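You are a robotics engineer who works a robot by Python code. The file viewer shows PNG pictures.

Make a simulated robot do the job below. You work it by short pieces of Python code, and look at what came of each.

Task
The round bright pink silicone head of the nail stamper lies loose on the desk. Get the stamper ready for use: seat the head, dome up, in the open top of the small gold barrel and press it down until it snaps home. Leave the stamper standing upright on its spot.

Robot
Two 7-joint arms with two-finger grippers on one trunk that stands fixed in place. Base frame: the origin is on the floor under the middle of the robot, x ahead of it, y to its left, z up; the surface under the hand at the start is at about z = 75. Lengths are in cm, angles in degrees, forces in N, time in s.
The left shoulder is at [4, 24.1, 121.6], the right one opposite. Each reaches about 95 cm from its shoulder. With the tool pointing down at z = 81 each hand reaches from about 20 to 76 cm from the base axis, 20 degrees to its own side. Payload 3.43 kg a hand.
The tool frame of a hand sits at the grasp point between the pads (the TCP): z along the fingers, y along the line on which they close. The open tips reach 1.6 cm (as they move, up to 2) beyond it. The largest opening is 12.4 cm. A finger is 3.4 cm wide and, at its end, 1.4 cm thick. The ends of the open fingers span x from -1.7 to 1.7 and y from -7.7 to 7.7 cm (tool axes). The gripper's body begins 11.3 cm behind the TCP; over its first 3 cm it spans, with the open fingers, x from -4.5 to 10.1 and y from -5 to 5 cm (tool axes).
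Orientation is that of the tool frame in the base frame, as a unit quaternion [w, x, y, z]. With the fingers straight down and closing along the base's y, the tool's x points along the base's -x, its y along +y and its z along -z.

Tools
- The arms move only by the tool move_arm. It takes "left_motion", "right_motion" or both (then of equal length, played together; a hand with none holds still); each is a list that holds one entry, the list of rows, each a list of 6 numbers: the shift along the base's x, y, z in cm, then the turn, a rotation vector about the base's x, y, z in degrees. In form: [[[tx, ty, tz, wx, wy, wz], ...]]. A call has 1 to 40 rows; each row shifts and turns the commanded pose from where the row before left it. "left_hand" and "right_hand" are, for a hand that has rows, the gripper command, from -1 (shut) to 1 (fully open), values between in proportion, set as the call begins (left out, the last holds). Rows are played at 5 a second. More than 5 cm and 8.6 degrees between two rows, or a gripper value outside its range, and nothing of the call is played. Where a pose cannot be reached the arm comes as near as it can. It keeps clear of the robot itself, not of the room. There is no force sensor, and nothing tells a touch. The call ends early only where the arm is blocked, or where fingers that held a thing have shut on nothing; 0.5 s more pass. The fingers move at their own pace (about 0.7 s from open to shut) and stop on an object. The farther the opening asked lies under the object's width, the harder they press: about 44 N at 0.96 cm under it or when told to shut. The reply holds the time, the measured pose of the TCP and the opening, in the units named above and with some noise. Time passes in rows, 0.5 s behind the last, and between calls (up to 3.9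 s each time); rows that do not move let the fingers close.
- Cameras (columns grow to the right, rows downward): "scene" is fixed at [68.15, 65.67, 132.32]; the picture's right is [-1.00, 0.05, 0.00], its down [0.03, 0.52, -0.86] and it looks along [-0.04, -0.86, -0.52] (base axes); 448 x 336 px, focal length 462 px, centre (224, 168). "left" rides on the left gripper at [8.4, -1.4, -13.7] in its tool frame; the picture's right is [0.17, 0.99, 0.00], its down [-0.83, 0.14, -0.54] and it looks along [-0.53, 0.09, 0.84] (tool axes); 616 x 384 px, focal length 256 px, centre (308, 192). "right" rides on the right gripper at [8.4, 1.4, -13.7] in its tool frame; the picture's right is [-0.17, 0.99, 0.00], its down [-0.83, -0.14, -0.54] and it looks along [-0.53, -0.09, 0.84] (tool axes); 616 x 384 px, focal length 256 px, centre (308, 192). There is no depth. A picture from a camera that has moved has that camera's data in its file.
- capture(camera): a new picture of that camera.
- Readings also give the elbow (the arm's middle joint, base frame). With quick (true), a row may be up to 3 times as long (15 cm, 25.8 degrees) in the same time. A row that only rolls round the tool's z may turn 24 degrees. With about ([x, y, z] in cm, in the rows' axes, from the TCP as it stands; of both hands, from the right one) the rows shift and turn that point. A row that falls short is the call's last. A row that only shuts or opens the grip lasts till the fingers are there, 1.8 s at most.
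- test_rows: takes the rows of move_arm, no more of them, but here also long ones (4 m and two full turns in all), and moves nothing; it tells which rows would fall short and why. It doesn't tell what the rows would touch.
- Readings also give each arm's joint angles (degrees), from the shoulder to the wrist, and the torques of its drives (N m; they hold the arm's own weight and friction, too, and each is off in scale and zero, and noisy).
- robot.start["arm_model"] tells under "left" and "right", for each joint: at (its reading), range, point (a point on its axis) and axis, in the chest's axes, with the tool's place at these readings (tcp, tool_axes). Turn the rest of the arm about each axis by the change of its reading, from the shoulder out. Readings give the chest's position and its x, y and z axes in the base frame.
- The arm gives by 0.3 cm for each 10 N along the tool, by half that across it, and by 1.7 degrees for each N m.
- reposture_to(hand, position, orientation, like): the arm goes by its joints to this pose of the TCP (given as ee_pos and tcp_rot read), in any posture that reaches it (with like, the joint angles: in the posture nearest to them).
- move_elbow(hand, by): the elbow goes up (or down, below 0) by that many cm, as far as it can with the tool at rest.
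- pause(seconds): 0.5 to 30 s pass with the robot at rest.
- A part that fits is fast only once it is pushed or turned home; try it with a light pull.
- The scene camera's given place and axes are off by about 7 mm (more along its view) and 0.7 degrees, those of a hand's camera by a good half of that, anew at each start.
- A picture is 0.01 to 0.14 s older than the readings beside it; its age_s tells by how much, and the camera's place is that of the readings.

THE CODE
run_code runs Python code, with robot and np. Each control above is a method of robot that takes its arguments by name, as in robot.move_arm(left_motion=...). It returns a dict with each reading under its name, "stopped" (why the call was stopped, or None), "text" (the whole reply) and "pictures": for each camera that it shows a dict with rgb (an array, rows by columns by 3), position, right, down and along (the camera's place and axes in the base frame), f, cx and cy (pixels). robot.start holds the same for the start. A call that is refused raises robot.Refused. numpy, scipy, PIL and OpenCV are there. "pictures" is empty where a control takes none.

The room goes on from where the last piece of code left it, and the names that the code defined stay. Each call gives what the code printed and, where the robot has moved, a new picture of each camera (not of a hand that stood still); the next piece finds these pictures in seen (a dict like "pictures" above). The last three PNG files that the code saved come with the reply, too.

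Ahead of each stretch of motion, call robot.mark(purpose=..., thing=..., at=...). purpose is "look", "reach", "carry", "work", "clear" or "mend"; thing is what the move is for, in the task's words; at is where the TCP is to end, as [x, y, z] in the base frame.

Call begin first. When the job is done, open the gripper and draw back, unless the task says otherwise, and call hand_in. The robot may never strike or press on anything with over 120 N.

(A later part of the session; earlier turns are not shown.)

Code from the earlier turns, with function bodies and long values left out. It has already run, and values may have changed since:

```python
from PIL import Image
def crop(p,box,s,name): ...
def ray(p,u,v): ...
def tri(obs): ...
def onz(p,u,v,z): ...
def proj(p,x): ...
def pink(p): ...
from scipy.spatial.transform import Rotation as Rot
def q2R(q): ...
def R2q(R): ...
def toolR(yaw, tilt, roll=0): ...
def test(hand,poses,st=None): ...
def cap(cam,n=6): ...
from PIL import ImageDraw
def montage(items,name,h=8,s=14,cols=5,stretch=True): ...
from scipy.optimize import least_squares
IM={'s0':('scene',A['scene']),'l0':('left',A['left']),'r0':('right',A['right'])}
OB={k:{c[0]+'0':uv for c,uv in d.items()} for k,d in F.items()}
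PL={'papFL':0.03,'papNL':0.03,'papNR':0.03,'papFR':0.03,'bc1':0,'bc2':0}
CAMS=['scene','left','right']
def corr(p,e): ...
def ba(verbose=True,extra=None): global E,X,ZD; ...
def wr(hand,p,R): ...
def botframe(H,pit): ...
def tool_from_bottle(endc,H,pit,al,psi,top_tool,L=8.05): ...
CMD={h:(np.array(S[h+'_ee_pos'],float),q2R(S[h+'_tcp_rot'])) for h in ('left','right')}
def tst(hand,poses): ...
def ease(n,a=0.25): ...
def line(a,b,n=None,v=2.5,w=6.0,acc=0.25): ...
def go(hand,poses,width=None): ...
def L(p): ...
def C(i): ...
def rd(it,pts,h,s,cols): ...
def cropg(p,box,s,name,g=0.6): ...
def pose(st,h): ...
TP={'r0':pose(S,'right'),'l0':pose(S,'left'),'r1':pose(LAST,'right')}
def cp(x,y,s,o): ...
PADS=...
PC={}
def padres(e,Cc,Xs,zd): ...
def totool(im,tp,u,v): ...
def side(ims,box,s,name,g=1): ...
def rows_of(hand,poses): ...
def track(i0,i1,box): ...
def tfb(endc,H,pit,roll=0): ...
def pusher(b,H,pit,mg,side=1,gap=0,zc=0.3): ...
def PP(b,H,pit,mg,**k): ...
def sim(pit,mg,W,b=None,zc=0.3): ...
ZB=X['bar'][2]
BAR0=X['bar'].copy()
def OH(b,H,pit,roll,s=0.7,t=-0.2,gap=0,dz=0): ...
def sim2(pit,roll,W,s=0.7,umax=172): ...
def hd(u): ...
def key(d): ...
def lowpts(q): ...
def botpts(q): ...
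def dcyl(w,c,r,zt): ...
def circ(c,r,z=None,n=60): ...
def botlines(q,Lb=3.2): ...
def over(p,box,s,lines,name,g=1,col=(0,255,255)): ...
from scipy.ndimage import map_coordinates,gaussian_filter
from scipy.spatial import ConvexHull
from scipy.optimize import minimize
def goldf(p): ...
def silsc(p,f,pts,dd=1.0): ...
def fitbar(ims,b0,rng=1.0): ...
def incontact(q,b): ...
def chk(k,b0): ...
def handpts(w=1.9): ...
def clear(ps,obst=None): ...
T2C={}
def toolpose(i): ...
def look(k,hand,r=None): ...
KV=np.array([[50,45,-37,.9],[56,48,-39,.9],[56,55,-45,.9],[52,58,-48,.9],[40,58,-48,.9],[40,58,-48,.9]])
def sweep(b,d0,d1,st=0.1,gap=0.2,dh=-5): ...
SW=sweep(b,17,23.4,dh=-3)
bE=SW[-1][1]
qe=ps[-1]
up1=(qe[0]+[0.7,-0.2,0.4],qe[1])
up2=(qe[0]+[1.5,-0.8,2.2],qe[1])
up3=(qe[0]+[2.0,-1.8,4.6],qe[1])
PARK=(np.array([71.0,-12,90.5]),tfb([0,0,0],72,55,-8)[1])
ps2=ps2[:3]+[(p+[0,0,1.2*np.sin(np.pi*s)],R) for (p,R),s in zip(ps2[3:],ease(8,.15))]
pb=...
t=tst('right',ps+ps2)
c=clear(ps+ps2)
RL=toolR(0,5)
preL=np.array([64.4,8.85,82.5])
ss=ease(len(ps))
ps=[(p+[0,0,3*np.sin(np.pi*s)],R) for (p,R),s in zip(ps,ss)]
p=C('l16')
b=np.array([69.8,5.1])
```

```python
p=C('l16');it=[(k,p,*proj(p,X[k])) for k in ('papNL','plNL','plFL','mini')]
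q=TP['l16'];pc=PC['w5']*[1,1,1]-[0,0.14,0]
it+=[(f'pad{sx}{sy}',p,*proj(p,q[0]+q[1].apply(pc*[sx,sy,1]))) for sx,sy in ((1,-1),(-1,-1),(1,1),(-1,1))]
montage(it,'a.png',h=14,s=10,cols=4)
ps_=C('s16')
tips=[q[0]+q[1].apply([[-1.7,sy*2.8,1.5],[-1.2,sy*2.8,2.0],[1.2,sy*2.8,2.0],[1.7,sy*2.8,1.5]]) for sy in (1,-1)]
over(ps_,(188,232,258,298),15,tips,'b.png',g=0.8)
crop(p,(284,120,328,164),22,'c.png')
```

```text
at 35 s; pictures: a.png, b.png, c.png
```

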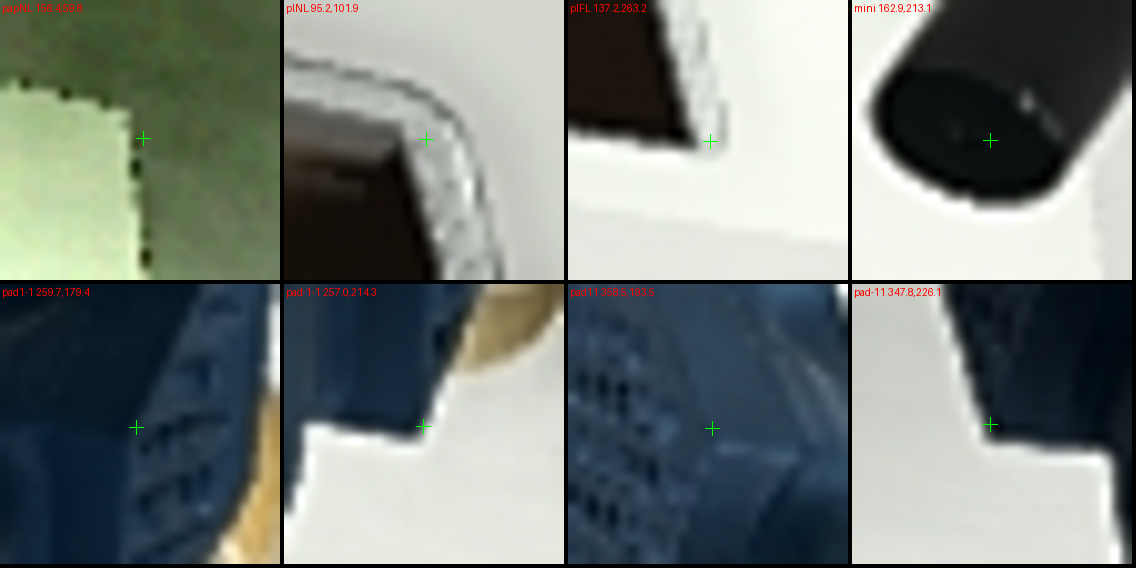

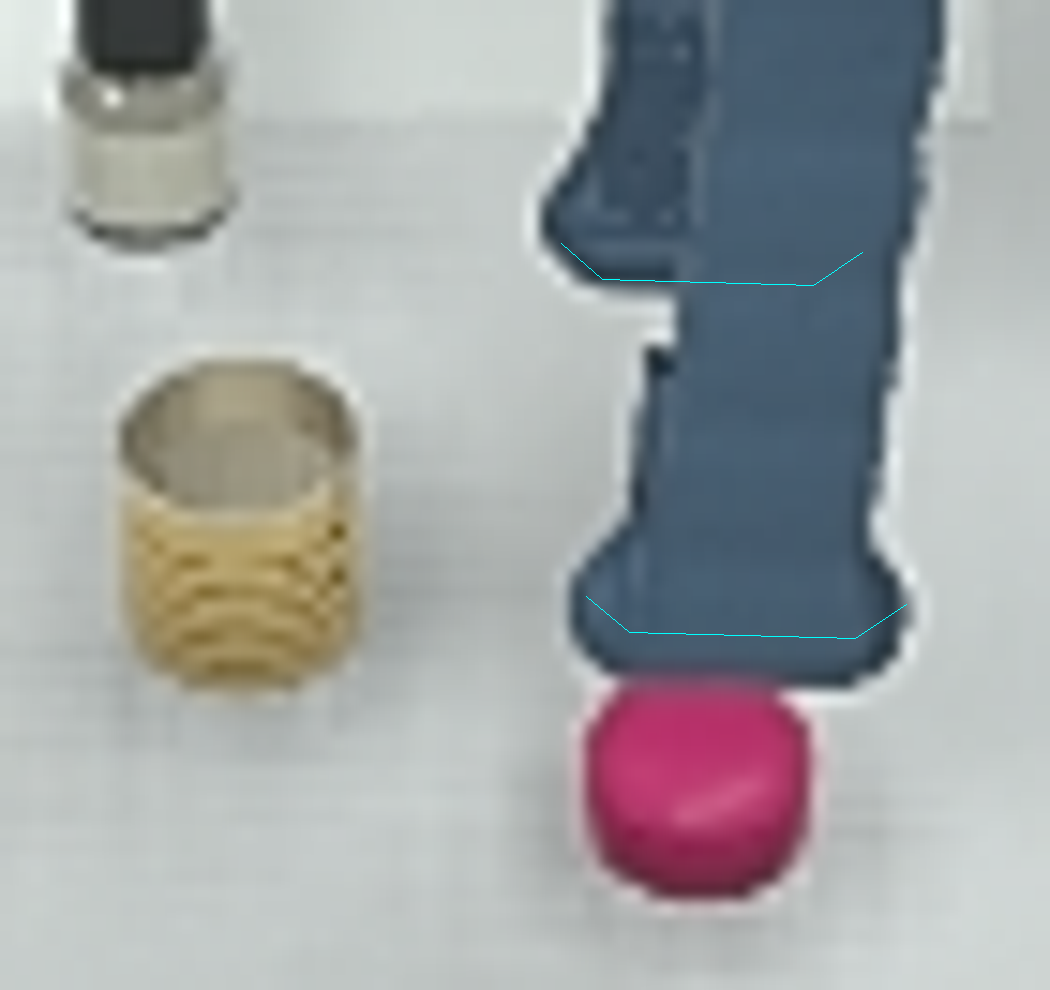

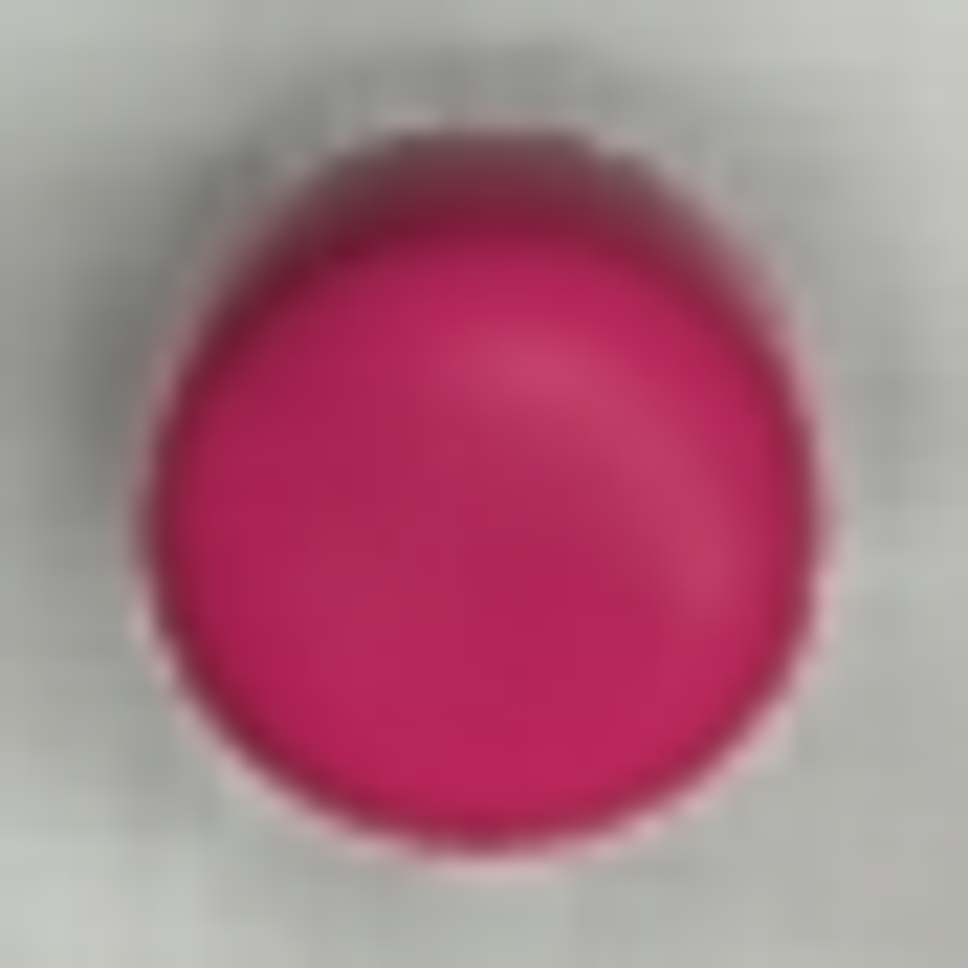

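```python
o=rd(it,[(129,109),(401,127),(699,150),(969,138),(130,430),(420,439),(712,447),(987,442)],14,10,4)
for k in ('papNL','plNL','plFL','mini'): OB[k]['l16']=o[k]
PADS['l46']=[('l16','l16',sx,sy,o[f'pad{sx}{sy}']) for sx,sy in ((1,-1),(-1,-1),(1,1),(-1,1))]
OB['head']['l16']=(284+488/22,120+497/22,0.7)
OB['papFL']['r9']=(224-18+144/8,125-18+162/8);OB['plFL']['r9']=(203-18+(427-292)/8,202-18+168/8);OB['bar']['r9']=(232+481/9,40+361/9)
T2C['right']=(np.array([8.36,1.41,-13.67]),T2C['right'][1]);T2C['left']=(np.array([8.36,-1.41,-13.67]),T2C['left'][1])
for i in ('r0','r1','l0','l16'): TP[i]=toolpose(i)
NU={}
def ba2():
    global E,X,ZD
    names=[k for k in OB if len(OB[k])>1 or k in PL];ims=sorted({i for k in names for i in OB[k] if i[0]!='s'})
    x0=np.concatenate([np.concatenate([E[c] for c in CAMS]),[ZD]]+[X[k] for k in names]+[np.zeros(6*len(ims))]);o0=19+3*len(names)
    used=set(ims)|{o[0] for v in PADS.values() for o in v}|{'s0'}
    def res(x,lab=None):
        e={c:x[6*i:6*i+6] for i,c in enumerate(CAMS)};r=[]
        C0={i:corr(IM[i][1],e[IM[i][0]]) for i in used};C1=dict(C0)
        for j,i in enumerate(ims):
            nu=x[o0+6*j:o0+6*j+6];C1[i]=corr(C0[i],nu);NU[i]=nu;r+=list(nu/np.array([.06]*3+[.08]*3))
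        for j,k in enumerate(names):
            pt=x[19+3*j:22+3*j]
            for i,uv in OB[k].items():
                d=(proj(C1[i],pt)-uv[:2]);r+=list(d/(uv[2] if len(uv)>2 else 0.35))
                if lab is not None: lab.append((k,i,d.round(1)))
            if k in PL: r.append((pt[2]-x[18]-PL[k])/0.03)
        for c in CAMS: r+=list(e[c]/(np.array([.45,.45,.7,.45,.45,.45])*(1 if c=='scene' else .55)))
        r.append((x[18]-75)/.5);r+=padres(e,C0,None,None);return np.array(r)
    s=least_squares(res,x0,loss='soft_l1',f_scale=2);x=s.x
    E={c:x[6*i:6*i+6] for i,c in enumerate(CAMS)};ZD=x[18];X={k:x[19+3*j:22+3*j] for j,k in enumerate(names)}
    sd=np.sqrt(np.diag(np.linalg.inv(s.jac.T@s.jac)));print('cost',round(s.cost,1),'desk',ZD.round(2),sd[18].round(2))
    for i,c in enumerate(CAMS):print(c,E[c].round(2),sd[6*i:6*i+6].round(2))
    for k in ('bar','head','cap','mini'):print(k,X[k].round(2))
    lab=[];res(x,lab);print([l for l in lab if np.abs(l[2]).max()>0.7],{k:v.round(2).tolist() for k,v in NU.items()},PC)
ZD_old,E_old,X_old=ZD,dict(E),dict(X)
ba2()
def pinkf(p):
    a=np.asarray(p['rgb']).astype(float);return gaussian_filter(np.clip((a[...,0]-a[...,1])/(a.sum(-1)+60),0,0.25),0.4)
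def edgepts(p,f,c,r0,r1,n=72,ang=None):
    out=[]
    for t in (np.linspace(0,2*np.pi,n,endpoint=False) if ang is None else ang):
        rr=np.arange(r0,r1,.05);u=c[0]+rr*np.cos(t);v=c[1]+rr*np.sin(t);g=map_coordinates(f,[v-.5,u-.5],order=3);j=np.argmax(np.gradient(g));out.append((u[j],v[j]))
    return np.array(out)
def green(p): return np.asarray(p['rgb'])[...,1].astype(float)
def hulld(uv,pts):
    eq=ConvexHull(uv).equations;return (pts@eq[:,:2].T+eq[:,2]).max(1)
def headmodel(c,r,h,hd_,z0,rb=0.05):
    return np.vstack([circ(c,r-rb,z0,48),circ(c,r,z0+rb,48)]+[circ(c,r*np.cos(t),z0+h+hd_*np.sin(t),48) for t in np.linspace(0,1.5,10)])
EP={'l16':edgepts(C('l16'),green(C('l16')),OB['head']['l16'],12,20),'s0':edgepts(C('s0'),green(C('s0')),OB['head']['s0'],5,11),'r0':edgepts(C('r0'),green(C('r0')),OB['head']['r0'],6,14)}
def rs(x): return np.concatenate([hulld(proj(C(i),headmodel(x[3+2*j:5+2*j],*x[:3],ZD)),EP[i]) for j,i in enumerate(EP)])
s=least_squares(rs,[1.29,.9,.5]+list(X['head'][:2])*3,diff_step=1e-4);print(s.x.round(2),np.std(s.fun))
```

```text
cost 26.9 desk 75.03 0.11
scene [-0.57 -0.15 -0.11  0.22 -0.44  0.15] [0.18 0.17 0.24 0.11 0.13 0.13]
left [ 0.13  0.19 -0.29  0.31  0.   -0.1 ] [0.04 0.09 0.12 0.16 0.13 0.12]
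right [ 0.17  0.17 -0.61  0.23 -0.11  0.11] [0.04 0.08 0.1  0.14 0.11 0.09]
bar [91.3  -1.56 77.64]
head [64.64  8.83 75.7 ]
cap [75.02 -3.41 83.05]
mini [70.9  -2.36 80.05]
[] {'l0': [0.01, -0.01, -0.05, 0.01, -0.02, -0.01], 'l16': [-0.03, 0.03, 0.07, 0.02, 0.0, 0.01], 'r0': [0.03, 0.02, 0.02, 0.0, 0.0, 0.0], 'r1': [0.02, -0.01, -0.04, -0.0, -0.0, -0.01], 'r2': [0.05, 0.03, 0.0, 0.02, -0.0, 0.02], 'r4': [-0.09, -0.08, -0.0, 0.03, 0.0, -0.06], 'r9': [-0.01, -0.04, -0.0, 0.01, -0.01, 0.03]} {'open': array([ 1.20549076,  5.58830168, -2.15760164]), 'w5': array([ 1.19984833,  2.90130379, -2.07079316]), 'l46': array([ 1.20991534,  2.75255043, -2.0535812 ])}
[ 1.27  1.15 -0.84 64.65  8.82 64.65  8.81 64.62  8.8 ] 0.2449742416114526
at 35 s; pictures: none, as the robot has not moved
```

```python
ZB=X['bar'][2];BAR0=X['bar'].copy()
print(TP['l16'][0]-CMD['left'][0])
gl=np.array([64.58,8.8,77.25])
robot.mark(purpose='reach',thing='pink silicone head',at=L(gl))
r=go('left',line(CMD['left'],(gl,RL),n=6,acc=0.35),width=3.7);look(17,'left');print(TP['l17'][0]-gl)
def fithead(i,z0,c0,ang=None,r=1.27):
    p=C(i);uv=proj(p,np.r_[c0[:2],z0+.6]);rp=r*p['f']/np.linalg.norm(np.r_[c0[:2],z0+.6]-p['position'])
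    ep=edgepts(p,green(p),uv,rp*.75,rp*1.3,ang=ang)
    s=least_squares(lambda x:hulld(proj(p,headmodel(x,x[2],x[3],0.45,z0)),ep),[*c0[:2],r,1.0],diff_step=1e-4,loss='soft_l1',f_scale=.3);return s.x,np.std(s.fun)
h=fithead('l17',ZD,X['head']);print(h,fithead('l16',ZD,X['head']));print('head in tool',TP['l17'][1].inv().apply(np.r_[h[0][:2],ZD+0.8]-TP['l17'][0]))
over(C('l17'),(240,120,370,250),7,[circ(h[0],1.27,ZD)],'a.png',g=.7);cropg(C('s17'),(188,245,258,311),14,'b.png',.8)
```

```text
[-0.1205031   0.07346105  0.11558618]
t 37.0 stopped None pos [64.56, 8.94, 77.27] err [-0.02  0.14  0.02] [0.   0.19 0.  ] w 3.69
  q [62.0, 13.1, -70.9, 59.9, 87.8, -99.4, 73.9] tq [24.21, -2.71, 5.3, 3.22, -0.07, 0.14, 0.32] elbow [36.47, 29.7, 105.55]
[0.13633604 0.19172116 0.1363223 ]
(array([64.80501293,  8.88885282,  1.28007795,  1.10970114]), np.float64(0.46138947330640917)) (array([64.64607667,  8.81865326,  1.28095582,  1.10531423]), np.float64(0.38566507295521385))
head in tool [ 0.04318002 -0.10395687  1.55971145]
at 37 s; pictures: scene, left, a.png, b.png
```

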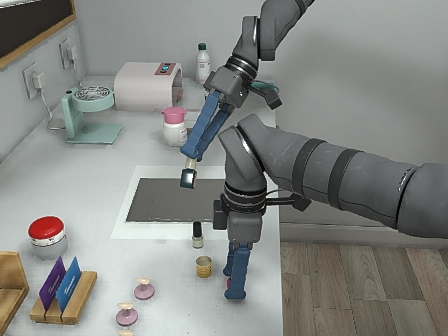

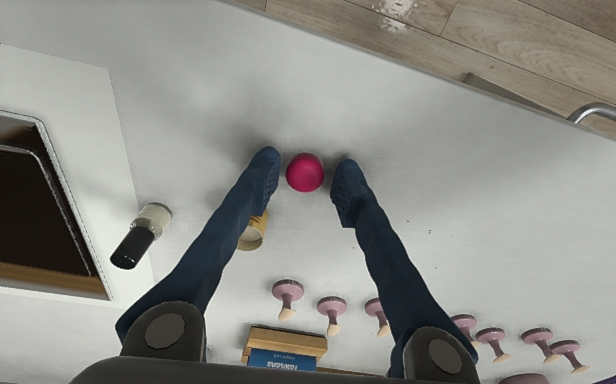

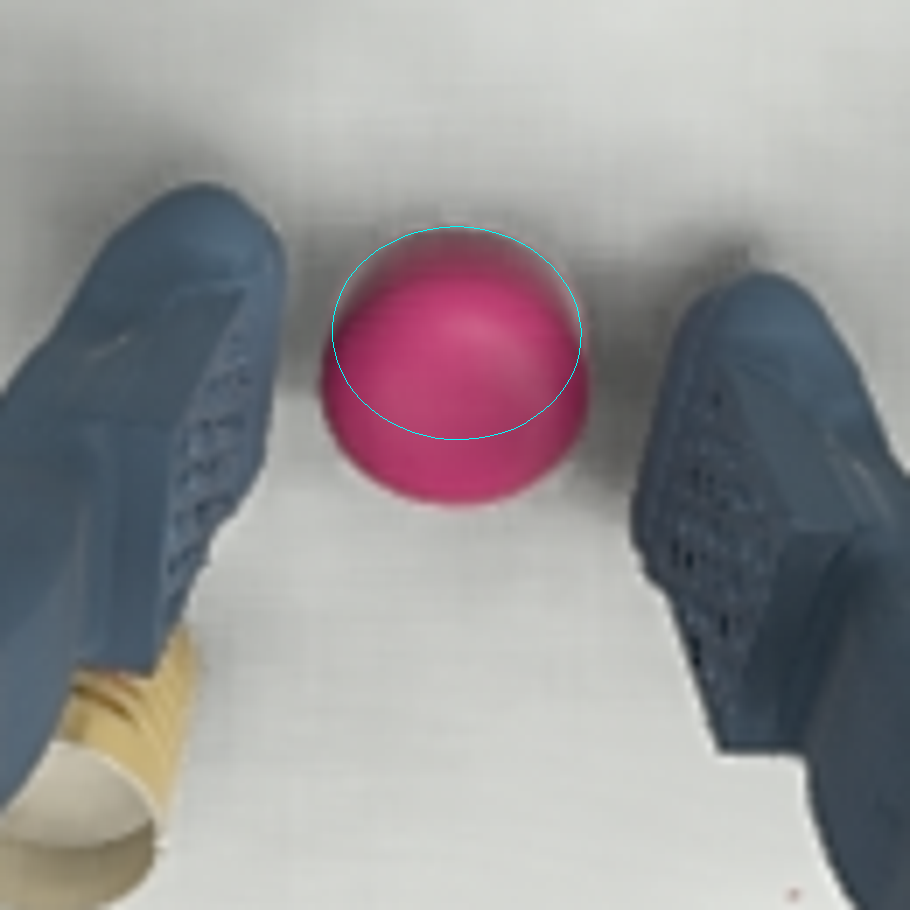

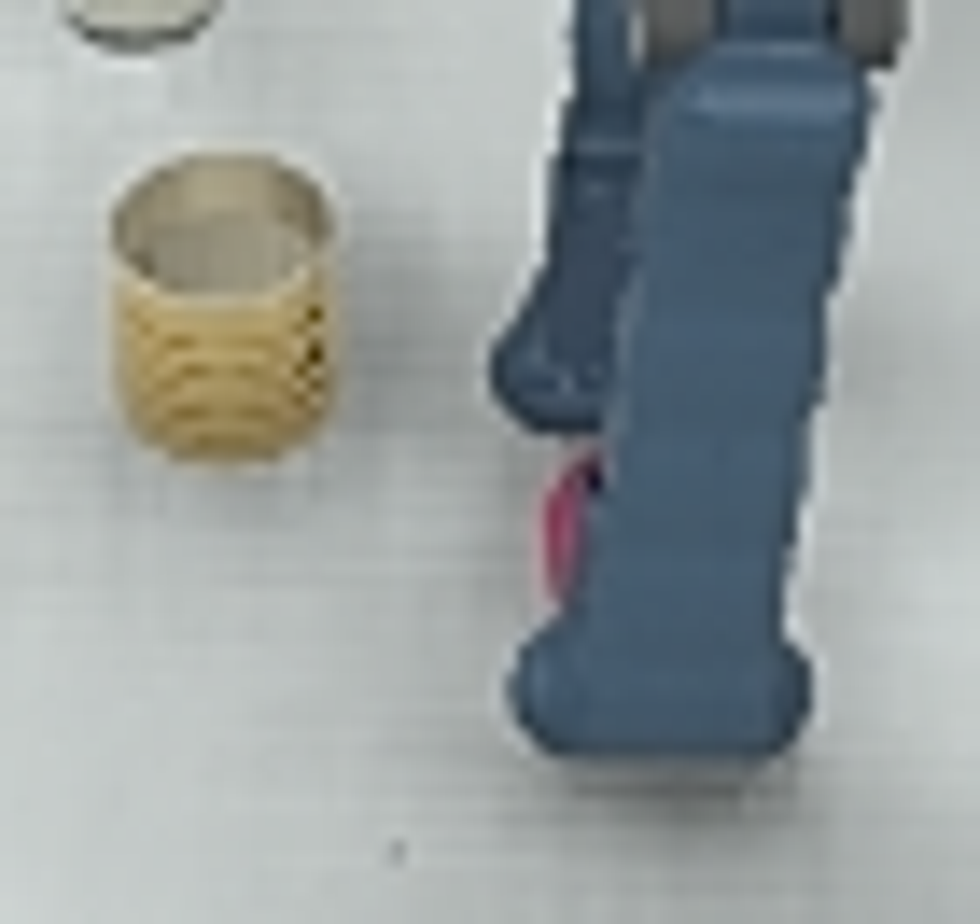

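```python
gl=gl+[0,-0.06,-0.15]
r=go('left',[(gl,RL)]*3,width=2.15);look(18,'left');print(TP['l18'][0]-gl)
side(['l17','l18'],(255,135,360,230),6,'a.png',0.7);side(['s17','s18'],(210,255,258,311),12,'b.png',0.8)
```

```text
t 37.7 stopped None pos [64.57, 8.79, 77.08] err [-0.01  0.05 -0.02] [ 0.    0.19 -0.11] w 2.49
  q [61.9, 12.9, -70.9, 59.6, 87.6, -99.2, 73.7] tq [23.59, -2.24, 5.45, 2.95, 0.04, 0.08, 0.36] elbow [36.65, 29.18, 105.25]
[0.10601952 0.16719865 0.08609447]
at 38 s; pictures: scene, left, a.png, b.png
```

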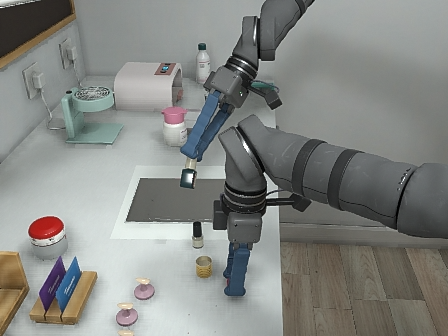

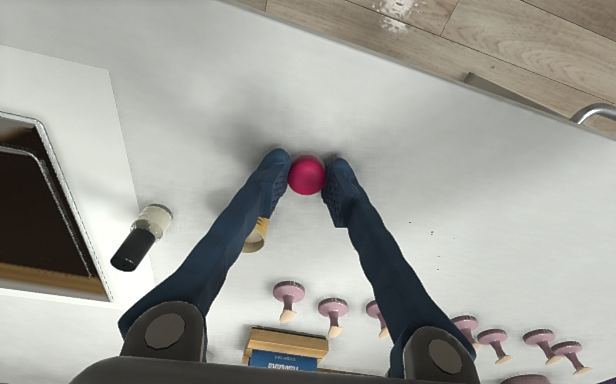

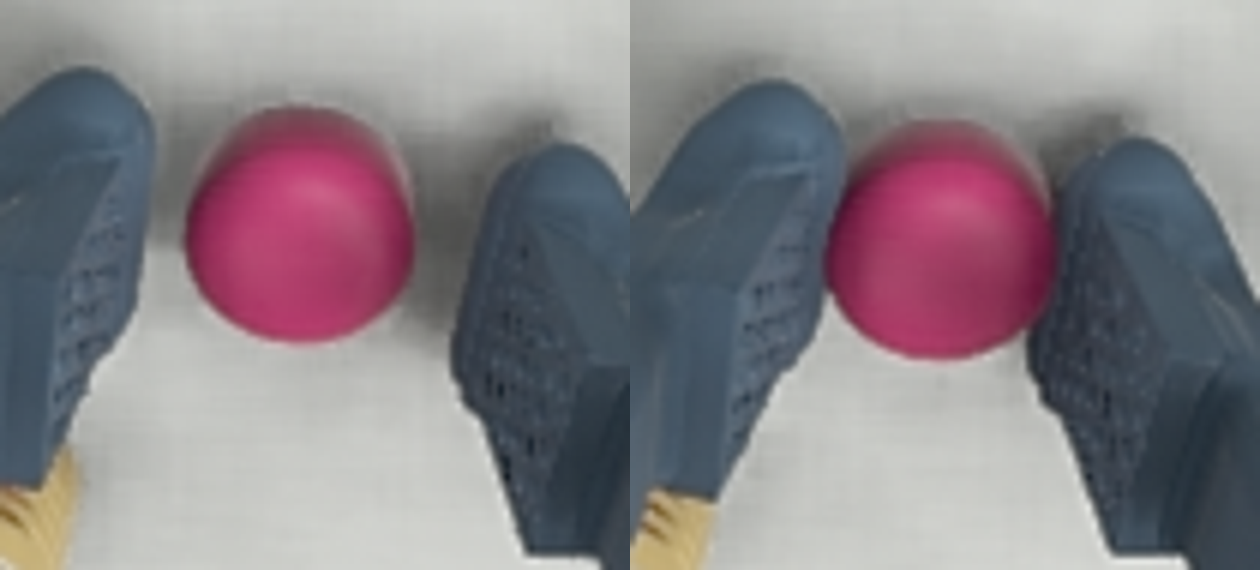

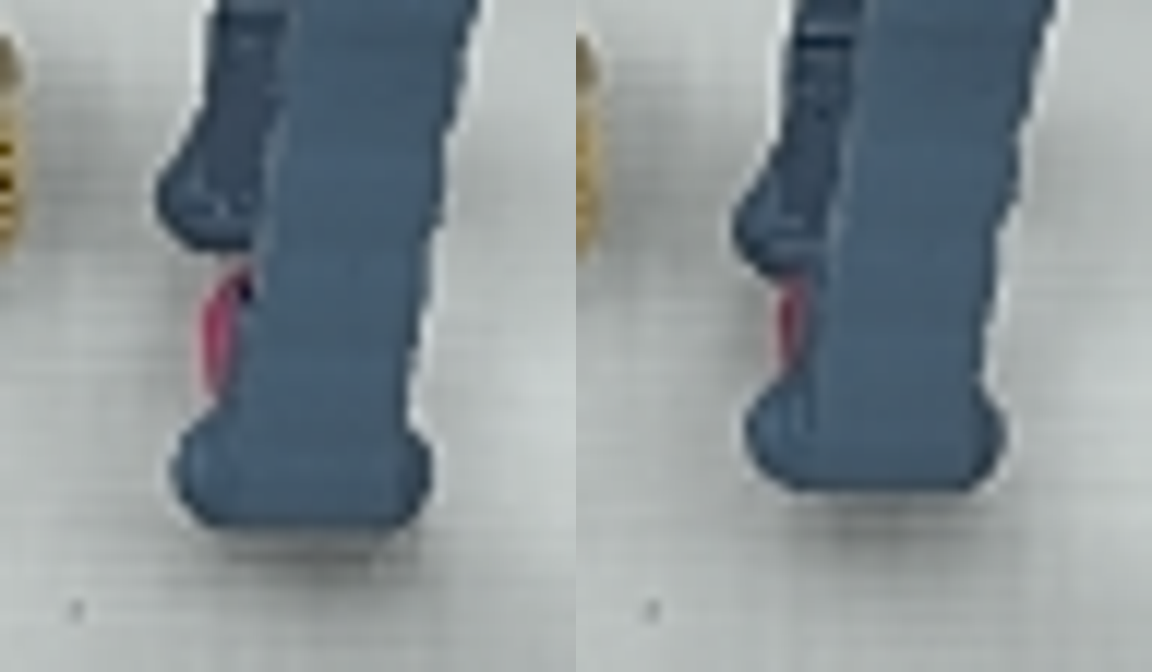

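```python
b=fitbar(['s16'],[69.8,5.1]);print(b)
H_BAR=ZB-ZD
over1=np.array([b[0]-0.1-3.0,b[1]-0.08,gl[2]+H_BAR+0.8])
robot.mark(purpose='carry',thing='pink silicone head, into the gold barrel',at=L([b[0]-.1,b[1],gl[2]+H_BAR-0.4]))
def bez(P_,n,acc=0.3):
    P_=np.array(P_,float);t=np.linspace(0,1,200)[:,None]
    from math import comb
    k=len(P_)-1;c=sum(comb(k,i)*t**i*(1-t)**(k-i)*P_[i] for i in range(k+1));s=np.r_[0,np.cumsum(np.linalg.norm(np.diff(c,axis=0),axis=1))]
    return np.stack([np.interp(ease(n,acc)*s[-1],s,c[:,j]) for j in range(3)],1)
r=go('left',[(p,RL) for p in bez([gl,gl+[0,0,3.6],over1],7)]);look(19,'left');print(TP['l19'][0]-over1)
side(['l18','l19'],(255,135,360,250),6,'a.png',0.7);side(['s18','s19'],(188,240,258,311),8,'b.png',0.8)
```

```text
[69.73521471  5.1916722 ]
t 39.6 stopped None pos [66.64, 5.09, 80.55] err [ 0.   -0.02  0.04] [-0.11 -0.16 -0.  ] w 2.49
  q [66.0, 6.5, -70.0, 52.2, 89.1, -101.5, 73.6] tq [25.32, -2.4, 4.93, 3.28, -0.09, 0.17, 0.28] elbow [38.16, 25.04, 107.68]
[ 0.06973072 -0.04382049  0.15964603]
at 40 s; pictures: scene, left, a.png, b.png
```

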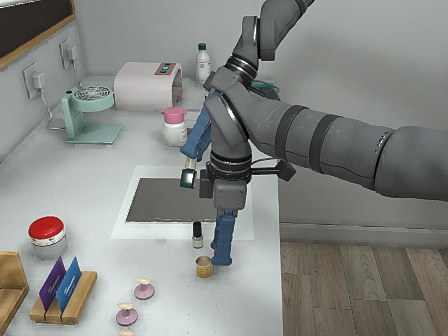

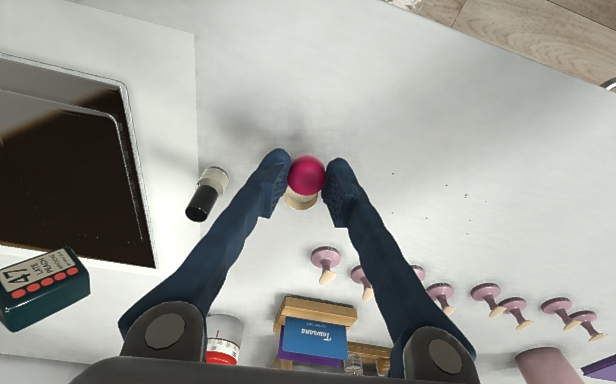

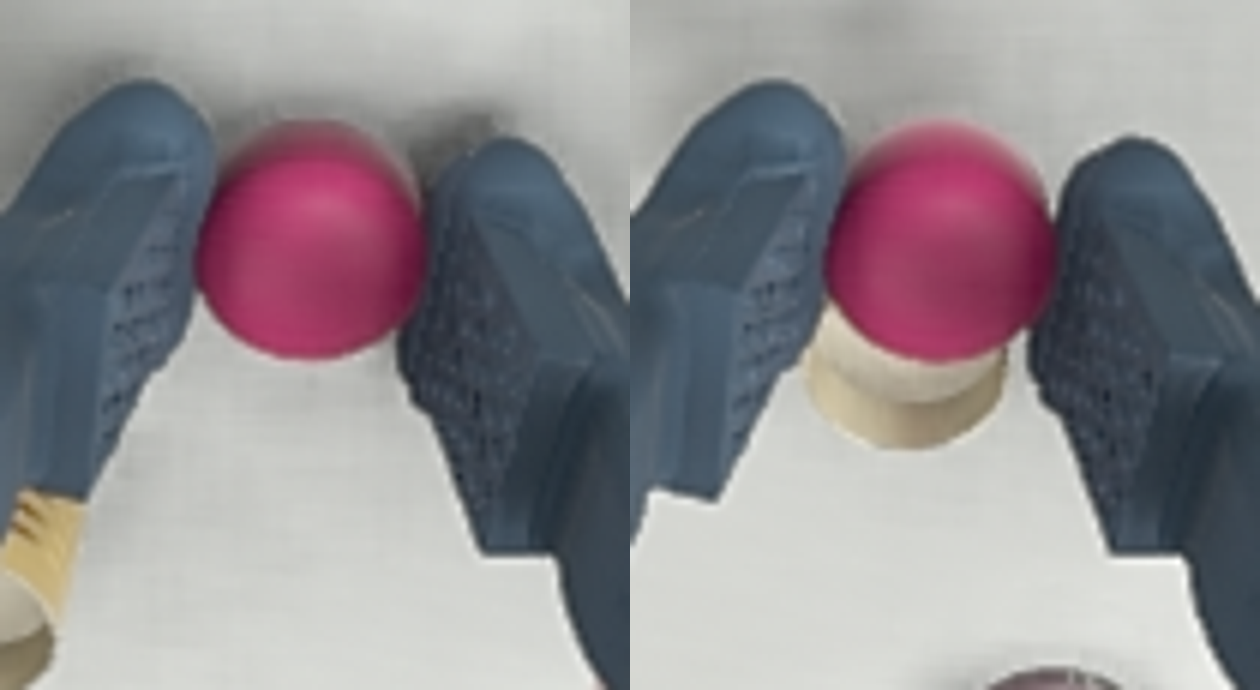

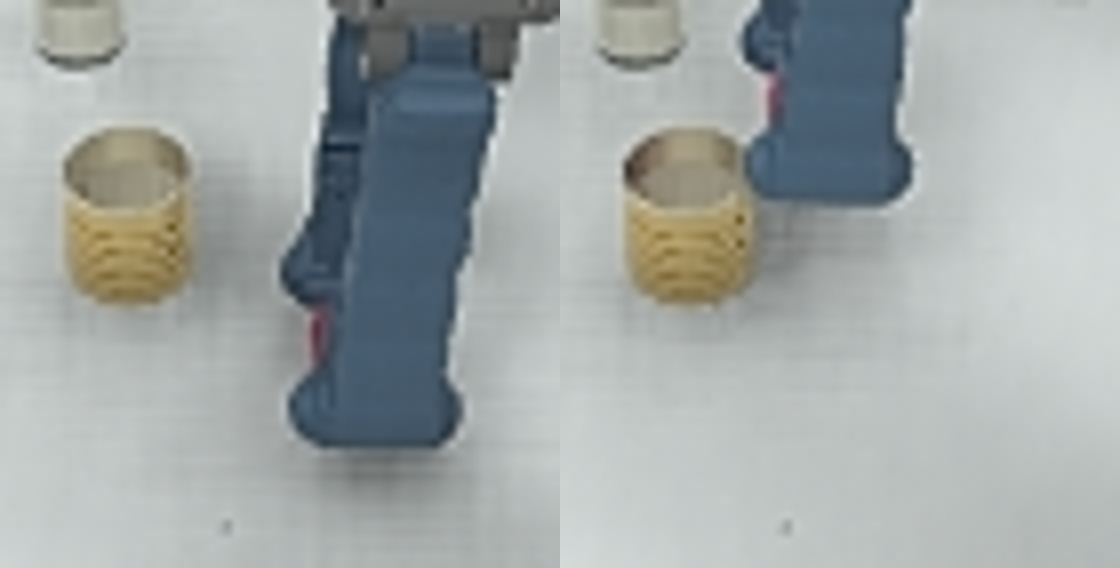

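```python
def edge_on(p,f,pts,w=2.0,sign=1,step=.05):
    uv=proj(p,pts);tg=np.gradient(uv,axis=0);tg/=np.linalg.norm(tg,axis=1)[:,None];nn=np.stack([tg[:,1],-tg[:,0]],1);out=[]
    rr=np.arange(-w,w,step)
    for c,n_ in zip(uv,nn):
        q=c+rr[:,None]*n_;g=map_coordinates(f,[q[:,1]-.5,q[:,0]-.5],order=3);gr=np.gradient(g);out.append(q[np.argmax(np.abs(gr) if sign==0 else gr*sign)])
    return np.array(out)
def arc(c,r,z,a0,a1,n=30):
    t=np.radians(np.linspace(a0,a1,n));return np.stack([c[0]+r*np.cos(t),c[1]+r*np.sin(t),np.full(n,z)],1)
def circfit(p,uv,z,c0,r=None):
    w=np.array([onz(p,u,v,z)[:2] for u,v in uv])
    s=least_squares(lambda x:np.linalg.norm(w-x[:2],axis=1)-(r or x[2]),[*c0[:2]]+([] if r else [1.3]),loss='soft_l1',f_scale=.02);return s.x.round(3),np.std(s.fun).round(3)
ang=np.radians(np.r_[np.linspace(40,140,25),np.linspace(225,320,25)])
h18=fithead('l18',ZD,X['head'],ang=ang);print(h18)
HT=TP['l18'][1].inv().apply(np.r_[h18[0][:2],ZD]-TP['l18'][0]);print('head base in tool',HT)
p=C('l19');hb=TP['l19'][0]+TP['l19'][1].apply(HT);print('head base now',hb,fithead('l19',hb[2],hb,ang=ang))
blue=lambda p:np.asarray(p['rgb'])[...,2].astype(float)
e=edge_on(p,blue(p),arc(b,1.4,ZB,-75,90),sign=0);print(circfit(p,e,ZB,b),circfit(p,e,ZB,b,1.4))
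over(p,(275,145,335,215),15,[circ(b,1.4,ZB),circ(b,1.29,ZB),circ(b,1.29,ZB-1.05),circ(hb,1.28)],'a.png')
# barrel size from the right camera's close views
for i,b0 in (('r9',BAR0),('r13',(76.0,4.05)),('r14',(69.7,5.05))):
    p=C(i);f=goldf(p);s=minimize(lambda x:-silsc(p,f,np.vstack([circ(x,x[2],ZD+x[3]),circ(x,x[2],ZD+.03)]),.7),[*b0[:2],1.4,2.6],method='Nelder-Mead',options=dict(initial_simplex=np.array([*b0[:2],1.4,2.6])+np.vstack([np.zeros(4),np.eye(4)*.08]),xatol=.003,fatol=1e-7));print(i,s.x.round(3))
```

```text
(array([64.72319243,  8.90860569,  1.18512419,  1.41267459]), np.float64(0.7215640013107475))
head base in tool [1.43234116e-01 1.78964818e-03 2.15319264e+00]
head base now [66.75244718  5.0729025  78.5165269 ] (array([66.81034728,  5.08112316,  1.18910657,  1.36112808]), np.float64(0.5143521712042194))
(array([70.02 ,  5.132,  1.33 ]), np.float64(0.064)) (array([69.934,  5.104]), np.float64(0.065))
r9 [91.175 -1.647  1.364  2.676]
r13 [75.951  3.955  1.372  2.63 ]
r14 [69.564  5.029  1.365  2.62 ]
at 40 s; pictures: a.png
```

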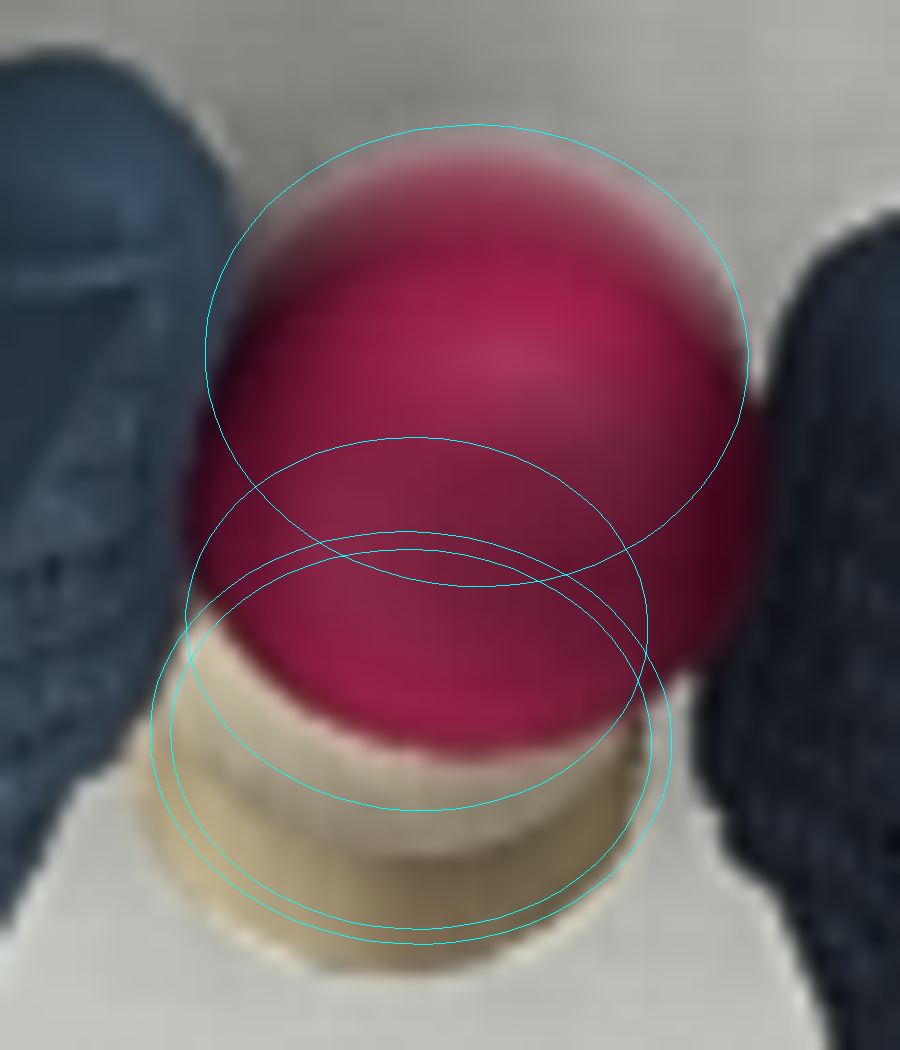

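```python
def hm2(c,r0,r1,h,hd_,z0): return np.vstack([circ(c,r0,z0,64)]+[circ(c,r1*np.cos(t),z0+h+hd_*np.sin(t),64) for t in np.linspace(0,1.5,12)])
EP['l17']=edgepts(C('l17'),green(C('l17')),(305,173),16,22.5)
lum=lambda p:np.asarray(p['rgb']).astype(float)@[.3,.59,.11]
for i,c,r0,r1 in (('l17',(305,173),16,22.5),('l16',OB['head']['l16'],12,20),('s0',OB['head']['s0'],5,11),('r0',OB['head']['r0'],6,14)): EP[i]=edgepts(C(i),lum(C(i)),c,r0,r1)
for hd_ in (0.3,0.5,0.7):
    rs=lambda x:np.concatenate([hulld(proj(C(i),hm2(x[3+2*j:5+2*j],*x[:3],hd_,ZD)),EP[i]) for j,i in enumerate(EP)])
    s=least_squares(rs,[1.2,1.28,1]+list(X['head'][:2])*4,diff_step=1e-4,loss='soft_l1',f_scale=.2);print(hd_,s.x.round(2),np.std(s.fun).round(3),round(s.cost,2))
im=Image.fromarray(np.asarray(C('l17')['rgb']).astype(np.uint8)).crop((280,148,330,198)).resize((900,900),Image.BICUBIC);d=ImageDraw.Draw(im)
for u,v in (EP['l17']-(280,148))*18: d.ellipse([u-2,v-2,u+2,v+2],fill=(0,255,255))
im.save('a.png');cropg(C('r0'),(468,113,498,143),28,'b.png',.7);cropg(C('s15'),(222,272,247,297),32,'c.png',.7)
```

```text
0.3 [ 1.21  1.3   1.15 64.59  8.81 64.65  8.87 64.59  8.75 64.76  8.88] 0.215 4.27
0.5 [ 1.21  1.31  1.11 64.6   8.81 64.65  8.88 64.58  8.75 64.75  8.88] 0.213 4.26
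0.7 [ 1.2   1.31  1.05 64.6   8.81 64.66  8.89 64.58  8.75 64.75  8.88] 0.215 4.43
at 40 s; pictures: a.png, b.png, c.png
```

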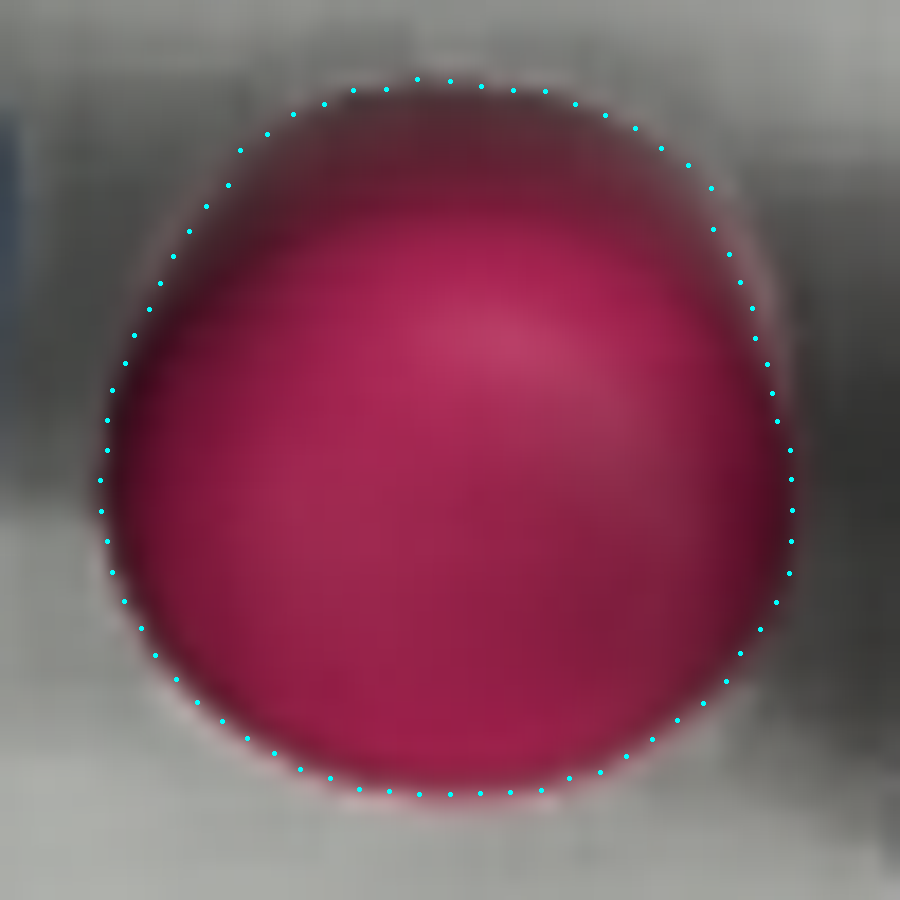

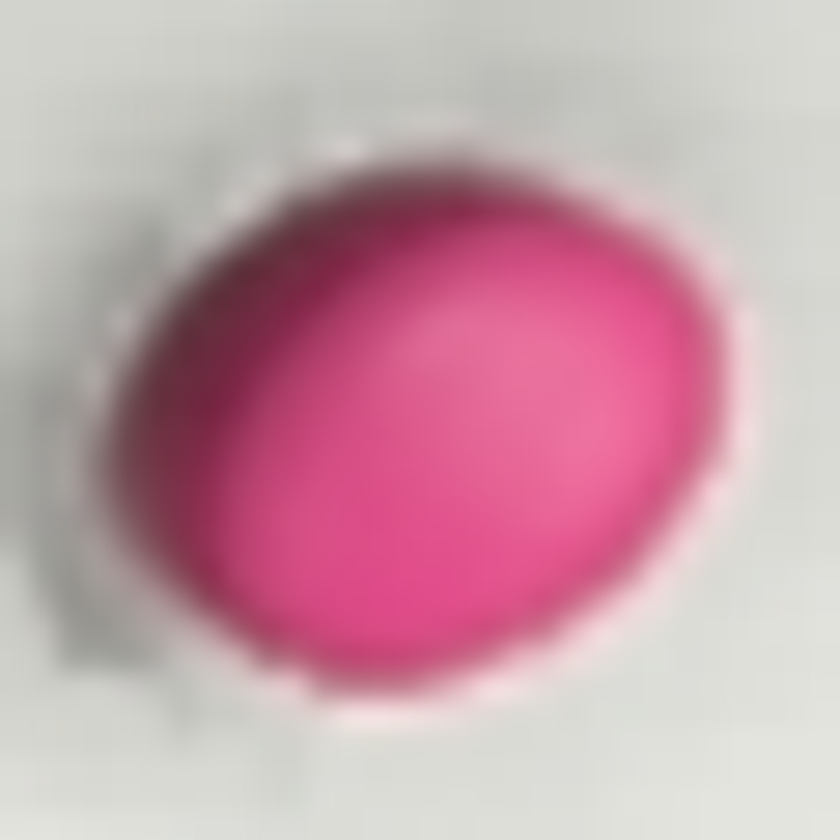

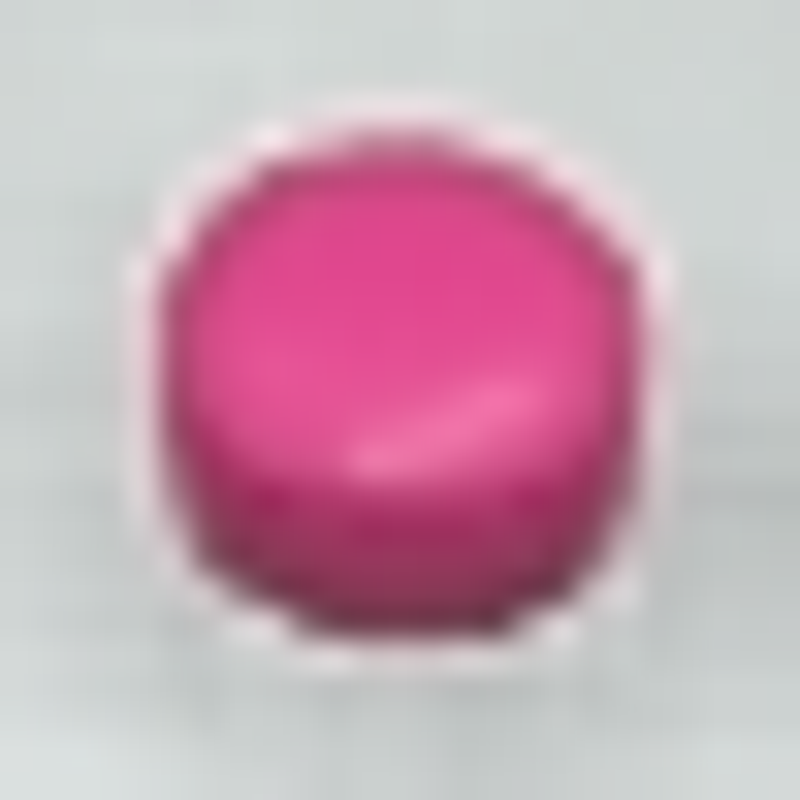

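```python
def fitheadtop(i,z0,c0,a0=35,a1=160):
    p=C(i);uv=proj(p,np.r_[c0[:2],z0+1.1]);rp=1.29*p['f']/np.linalg.norm(np.r_[c0[:2],z0+1.1]-p['position'])
    ep=edgepts(p,lum(p),uv,rp*.7,rp*1.15,ang=np.radians(np.linspace(a0,a1,40)))
    s=least_squares(lambda x:hulld(proj(p,hm2(x,1.21,1.305,1.13,.4,z0)),ep),c0[:2],diff_step=1e-4,loss='soft_l1',f_scale=.2);return s.x,np.std(s.fun).round(2)
print(fitheadtop('l17',ZD,X['head']));h18=fitheadtop('l18',ZD,X['head'],45,155);print(h18)
HT=TP['l18'][1].inv().apply(np.r_[h18[0],ZD]-TP['l18'][0]);print(HT)
hb=TP['l19'][0]+TP['l19'][1].apply(HT);h19=fitheadtop('l19',hb[2],hb,55,155);print(hb,h19)
p=C('l19');bb=np.array([69.97,5.08]);e=edge_on(p,blue(p),arc(bb,1.37,ZB,-85,10),w=1.2,sign=0);print('outer',circfit(p,e,ZB,bb,1.37))
e=edge_on(p,lum(p),arc(bb,1.3,ZB,0,95),w=1.2,sign=0);print('inner',circfit(p,e,ZB,bb,1.29))
# scene: bulb edges of the near finger
def bulbs(i,uv):
    p=C(i);f=np.asarray(p['rgb']).astype(float);f=(f[...,2]-f[...,0])/(f.sum(-1)+30);g=lum(p)
    return g
print('finger shift',track('s18','s19',(224,284,247,298)))
def fingerx(i,q):
    p=C(i);g=lum(p);c=q[0]+q[1].apply([0,1.85,1.35]);u,v=proj(p,c);Lx=[];Rx=[]
    for vv in np.arange(v-3,v+3,.5):
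        uu=np.arange(u-14,u-6,.05);gg=np.gradient(map_coordinates(g,[np.full_like(uu,vv-.5),uu-.5],order=3));Lx.append(uu[np.argmin(gg)])
        uu=np.arange(u+6,u+14,.05);gg=np.gradient(map_coordinates(g,[np.full_like(uu,vv-.5),uu-.5],order=3));Rx.append(uu[np.argmax(gg)])
    l,r_=np.sort(Lx)[:4].mean(),np.sort(Rx)[-4:].mean();return onz(p,(l+r_)/2,v,c[2])[0].round(3),round(r_-l,2),c[0].round(3)
f18=fingerx('s18',TP['l18']);f19=fingerx('s19',TP['l19']);print(f18,f19)
hs=[least_squares(lambda x:hulld(proj(C(i),hm2(x,1.21,1.305,1.13,.4,ZD)),edgepts(C(i),lum(C(i)),OB['head']['s0'],5,11)),X['head'][:2],diff_step=1e-4).x for i in ('s0','s15')];print('head scene',hs)
RB=1.37
bs=[]
for i in ('s15','s16','s17','s18'):
    p=C(i);e=edge_on(p,lum(p),arc(b,1.29,ZB,160,380),w=1.3,sign=0);c=circfit(p,e,ZB,b);bs.append(c[0]);print(i,c,fitbar([i],b,.3))
print('scene dx',np.mean(bs,0)[0]-(np.mean(hs,0)[0]+f19[0]-f18[0]))
```

```text
(array([64.76313343,  8.88535695]), np.float64(0.1))
(array([64.81431932,  8.93094115]), np.float64(0.12))
[0.05247516 0.02432707 2.16079917]
[66.8435272   5.09542335 78.5170003 ] (array([66.87026361,  5.10122808]), np.float64(0.46))
outer (array([70.005,  5.086]), np.float64(0.05))
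inner (array([70.081,  5.144]), np.float64(0.022))
finger shift (0.596, array([-25.11, -17.01]))
(np.float64(64.707), np.float64(21.91), np.float64(64.803)) (np.float64(66.738), np.float64(21.03), np.float64(66.825))
head scene [array([64.653633  ,  8.86967184]), array([64.65370469,  8.86860679])]
s15 (array([69.748,  5.081,  1.364]), np.float64(0.021)) [69.73702211  5.19625403]
s16 (array([69.737,  5.099,  1.368]), np.float64(0.05)) [69.73094378  5.21311003]
s17 (array([69.75 ,  5.081,  1.359]), np.float64(0.049)) [69.7303566   5.21017467]
s18 (array([69.748,  5.082,  1.359]), np.float64(0.022)) [69.72726705  5.2141842 ]
scene dx 3.061081154348088
at 40 s; pictures: none, as the robot has not moved
```

```python
over2=over1+[3.1,0.0,-0.42]
r=go('left',[(p,RL) for p in bez([over1,over1+[2.8,0,0],over2],6,acc=.4)]);look(20,'left');print(TP['l20'][0]-over2)
def align(k,show=True):
    i=f'l{k}';p=C(i);hb=TP[i][0]+TP[i][1].apply(HT);ht=fitheadtop(i,hb[2],hb,55,155);print('head',hb.round(3),ht,'above rim',round(hb[2]-ZB,2))
    e=edge_on(p,goldf(p),arc(hb,1.37,ZD+.03,105,255),w=3,sign=0);c=circfit(p,e,ZD+.03,hb,1.37);print('barrel base',c,circfit(p,e,ZD+.03,hb),'delta',(c[0]-ht[0]).round(3))
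    f=fingerx(f's{k}',TP[i]);print('scene',f,'dx',69.74-(64.654+f[0]-f18[0]))
    over(p,(272,120,342,200),13,[arc(c[0],1.37,ZD,100,260),arc(c[0],1.37,ZB,100,260),arc(hb,1.25,hb[2],100,260)],'a.png',g=.8);cropg(p,(272,120,342,200),13,'b.png',.8);cropg(C(f's{k}'),(180,235,230,285),18,'c.png',.8)
align(20)
```

```text
t 41.2 stopped None pos [69.73, 5.18, 80.03] err [-0.01  0.07 -0.06] [-0.11 -0.16 -0.  ] w 2.49
  q [68.6, -0.4, -68.6, 35.3, 86.7, -95.9, 62.4] tq [25.46, -3.59, 3.69, 2.78, -0.03, 0.16, 0.3] elbow [38.59, 20.8, 109.3]
[0.10692811 0.04741065 0.0849513 ]
head [69.983  5.179 78.022] (array([70.00956681,  5.18184579]), np.float64(0.14)) above rim 0.38
barrel base (array([69.915,  5.159]), np.float64(0.007)) (array([69.9  ,  5.159,  1.359]), np.float64(0.006)) delta [-0.095 -0.023]
scene (np.float64(69.797), np.float64(21.08), np.float64(69.967)) dx -0.0040000000000048885
at 41 s; pictures: scene, left, a.png, b.png, c.png
```

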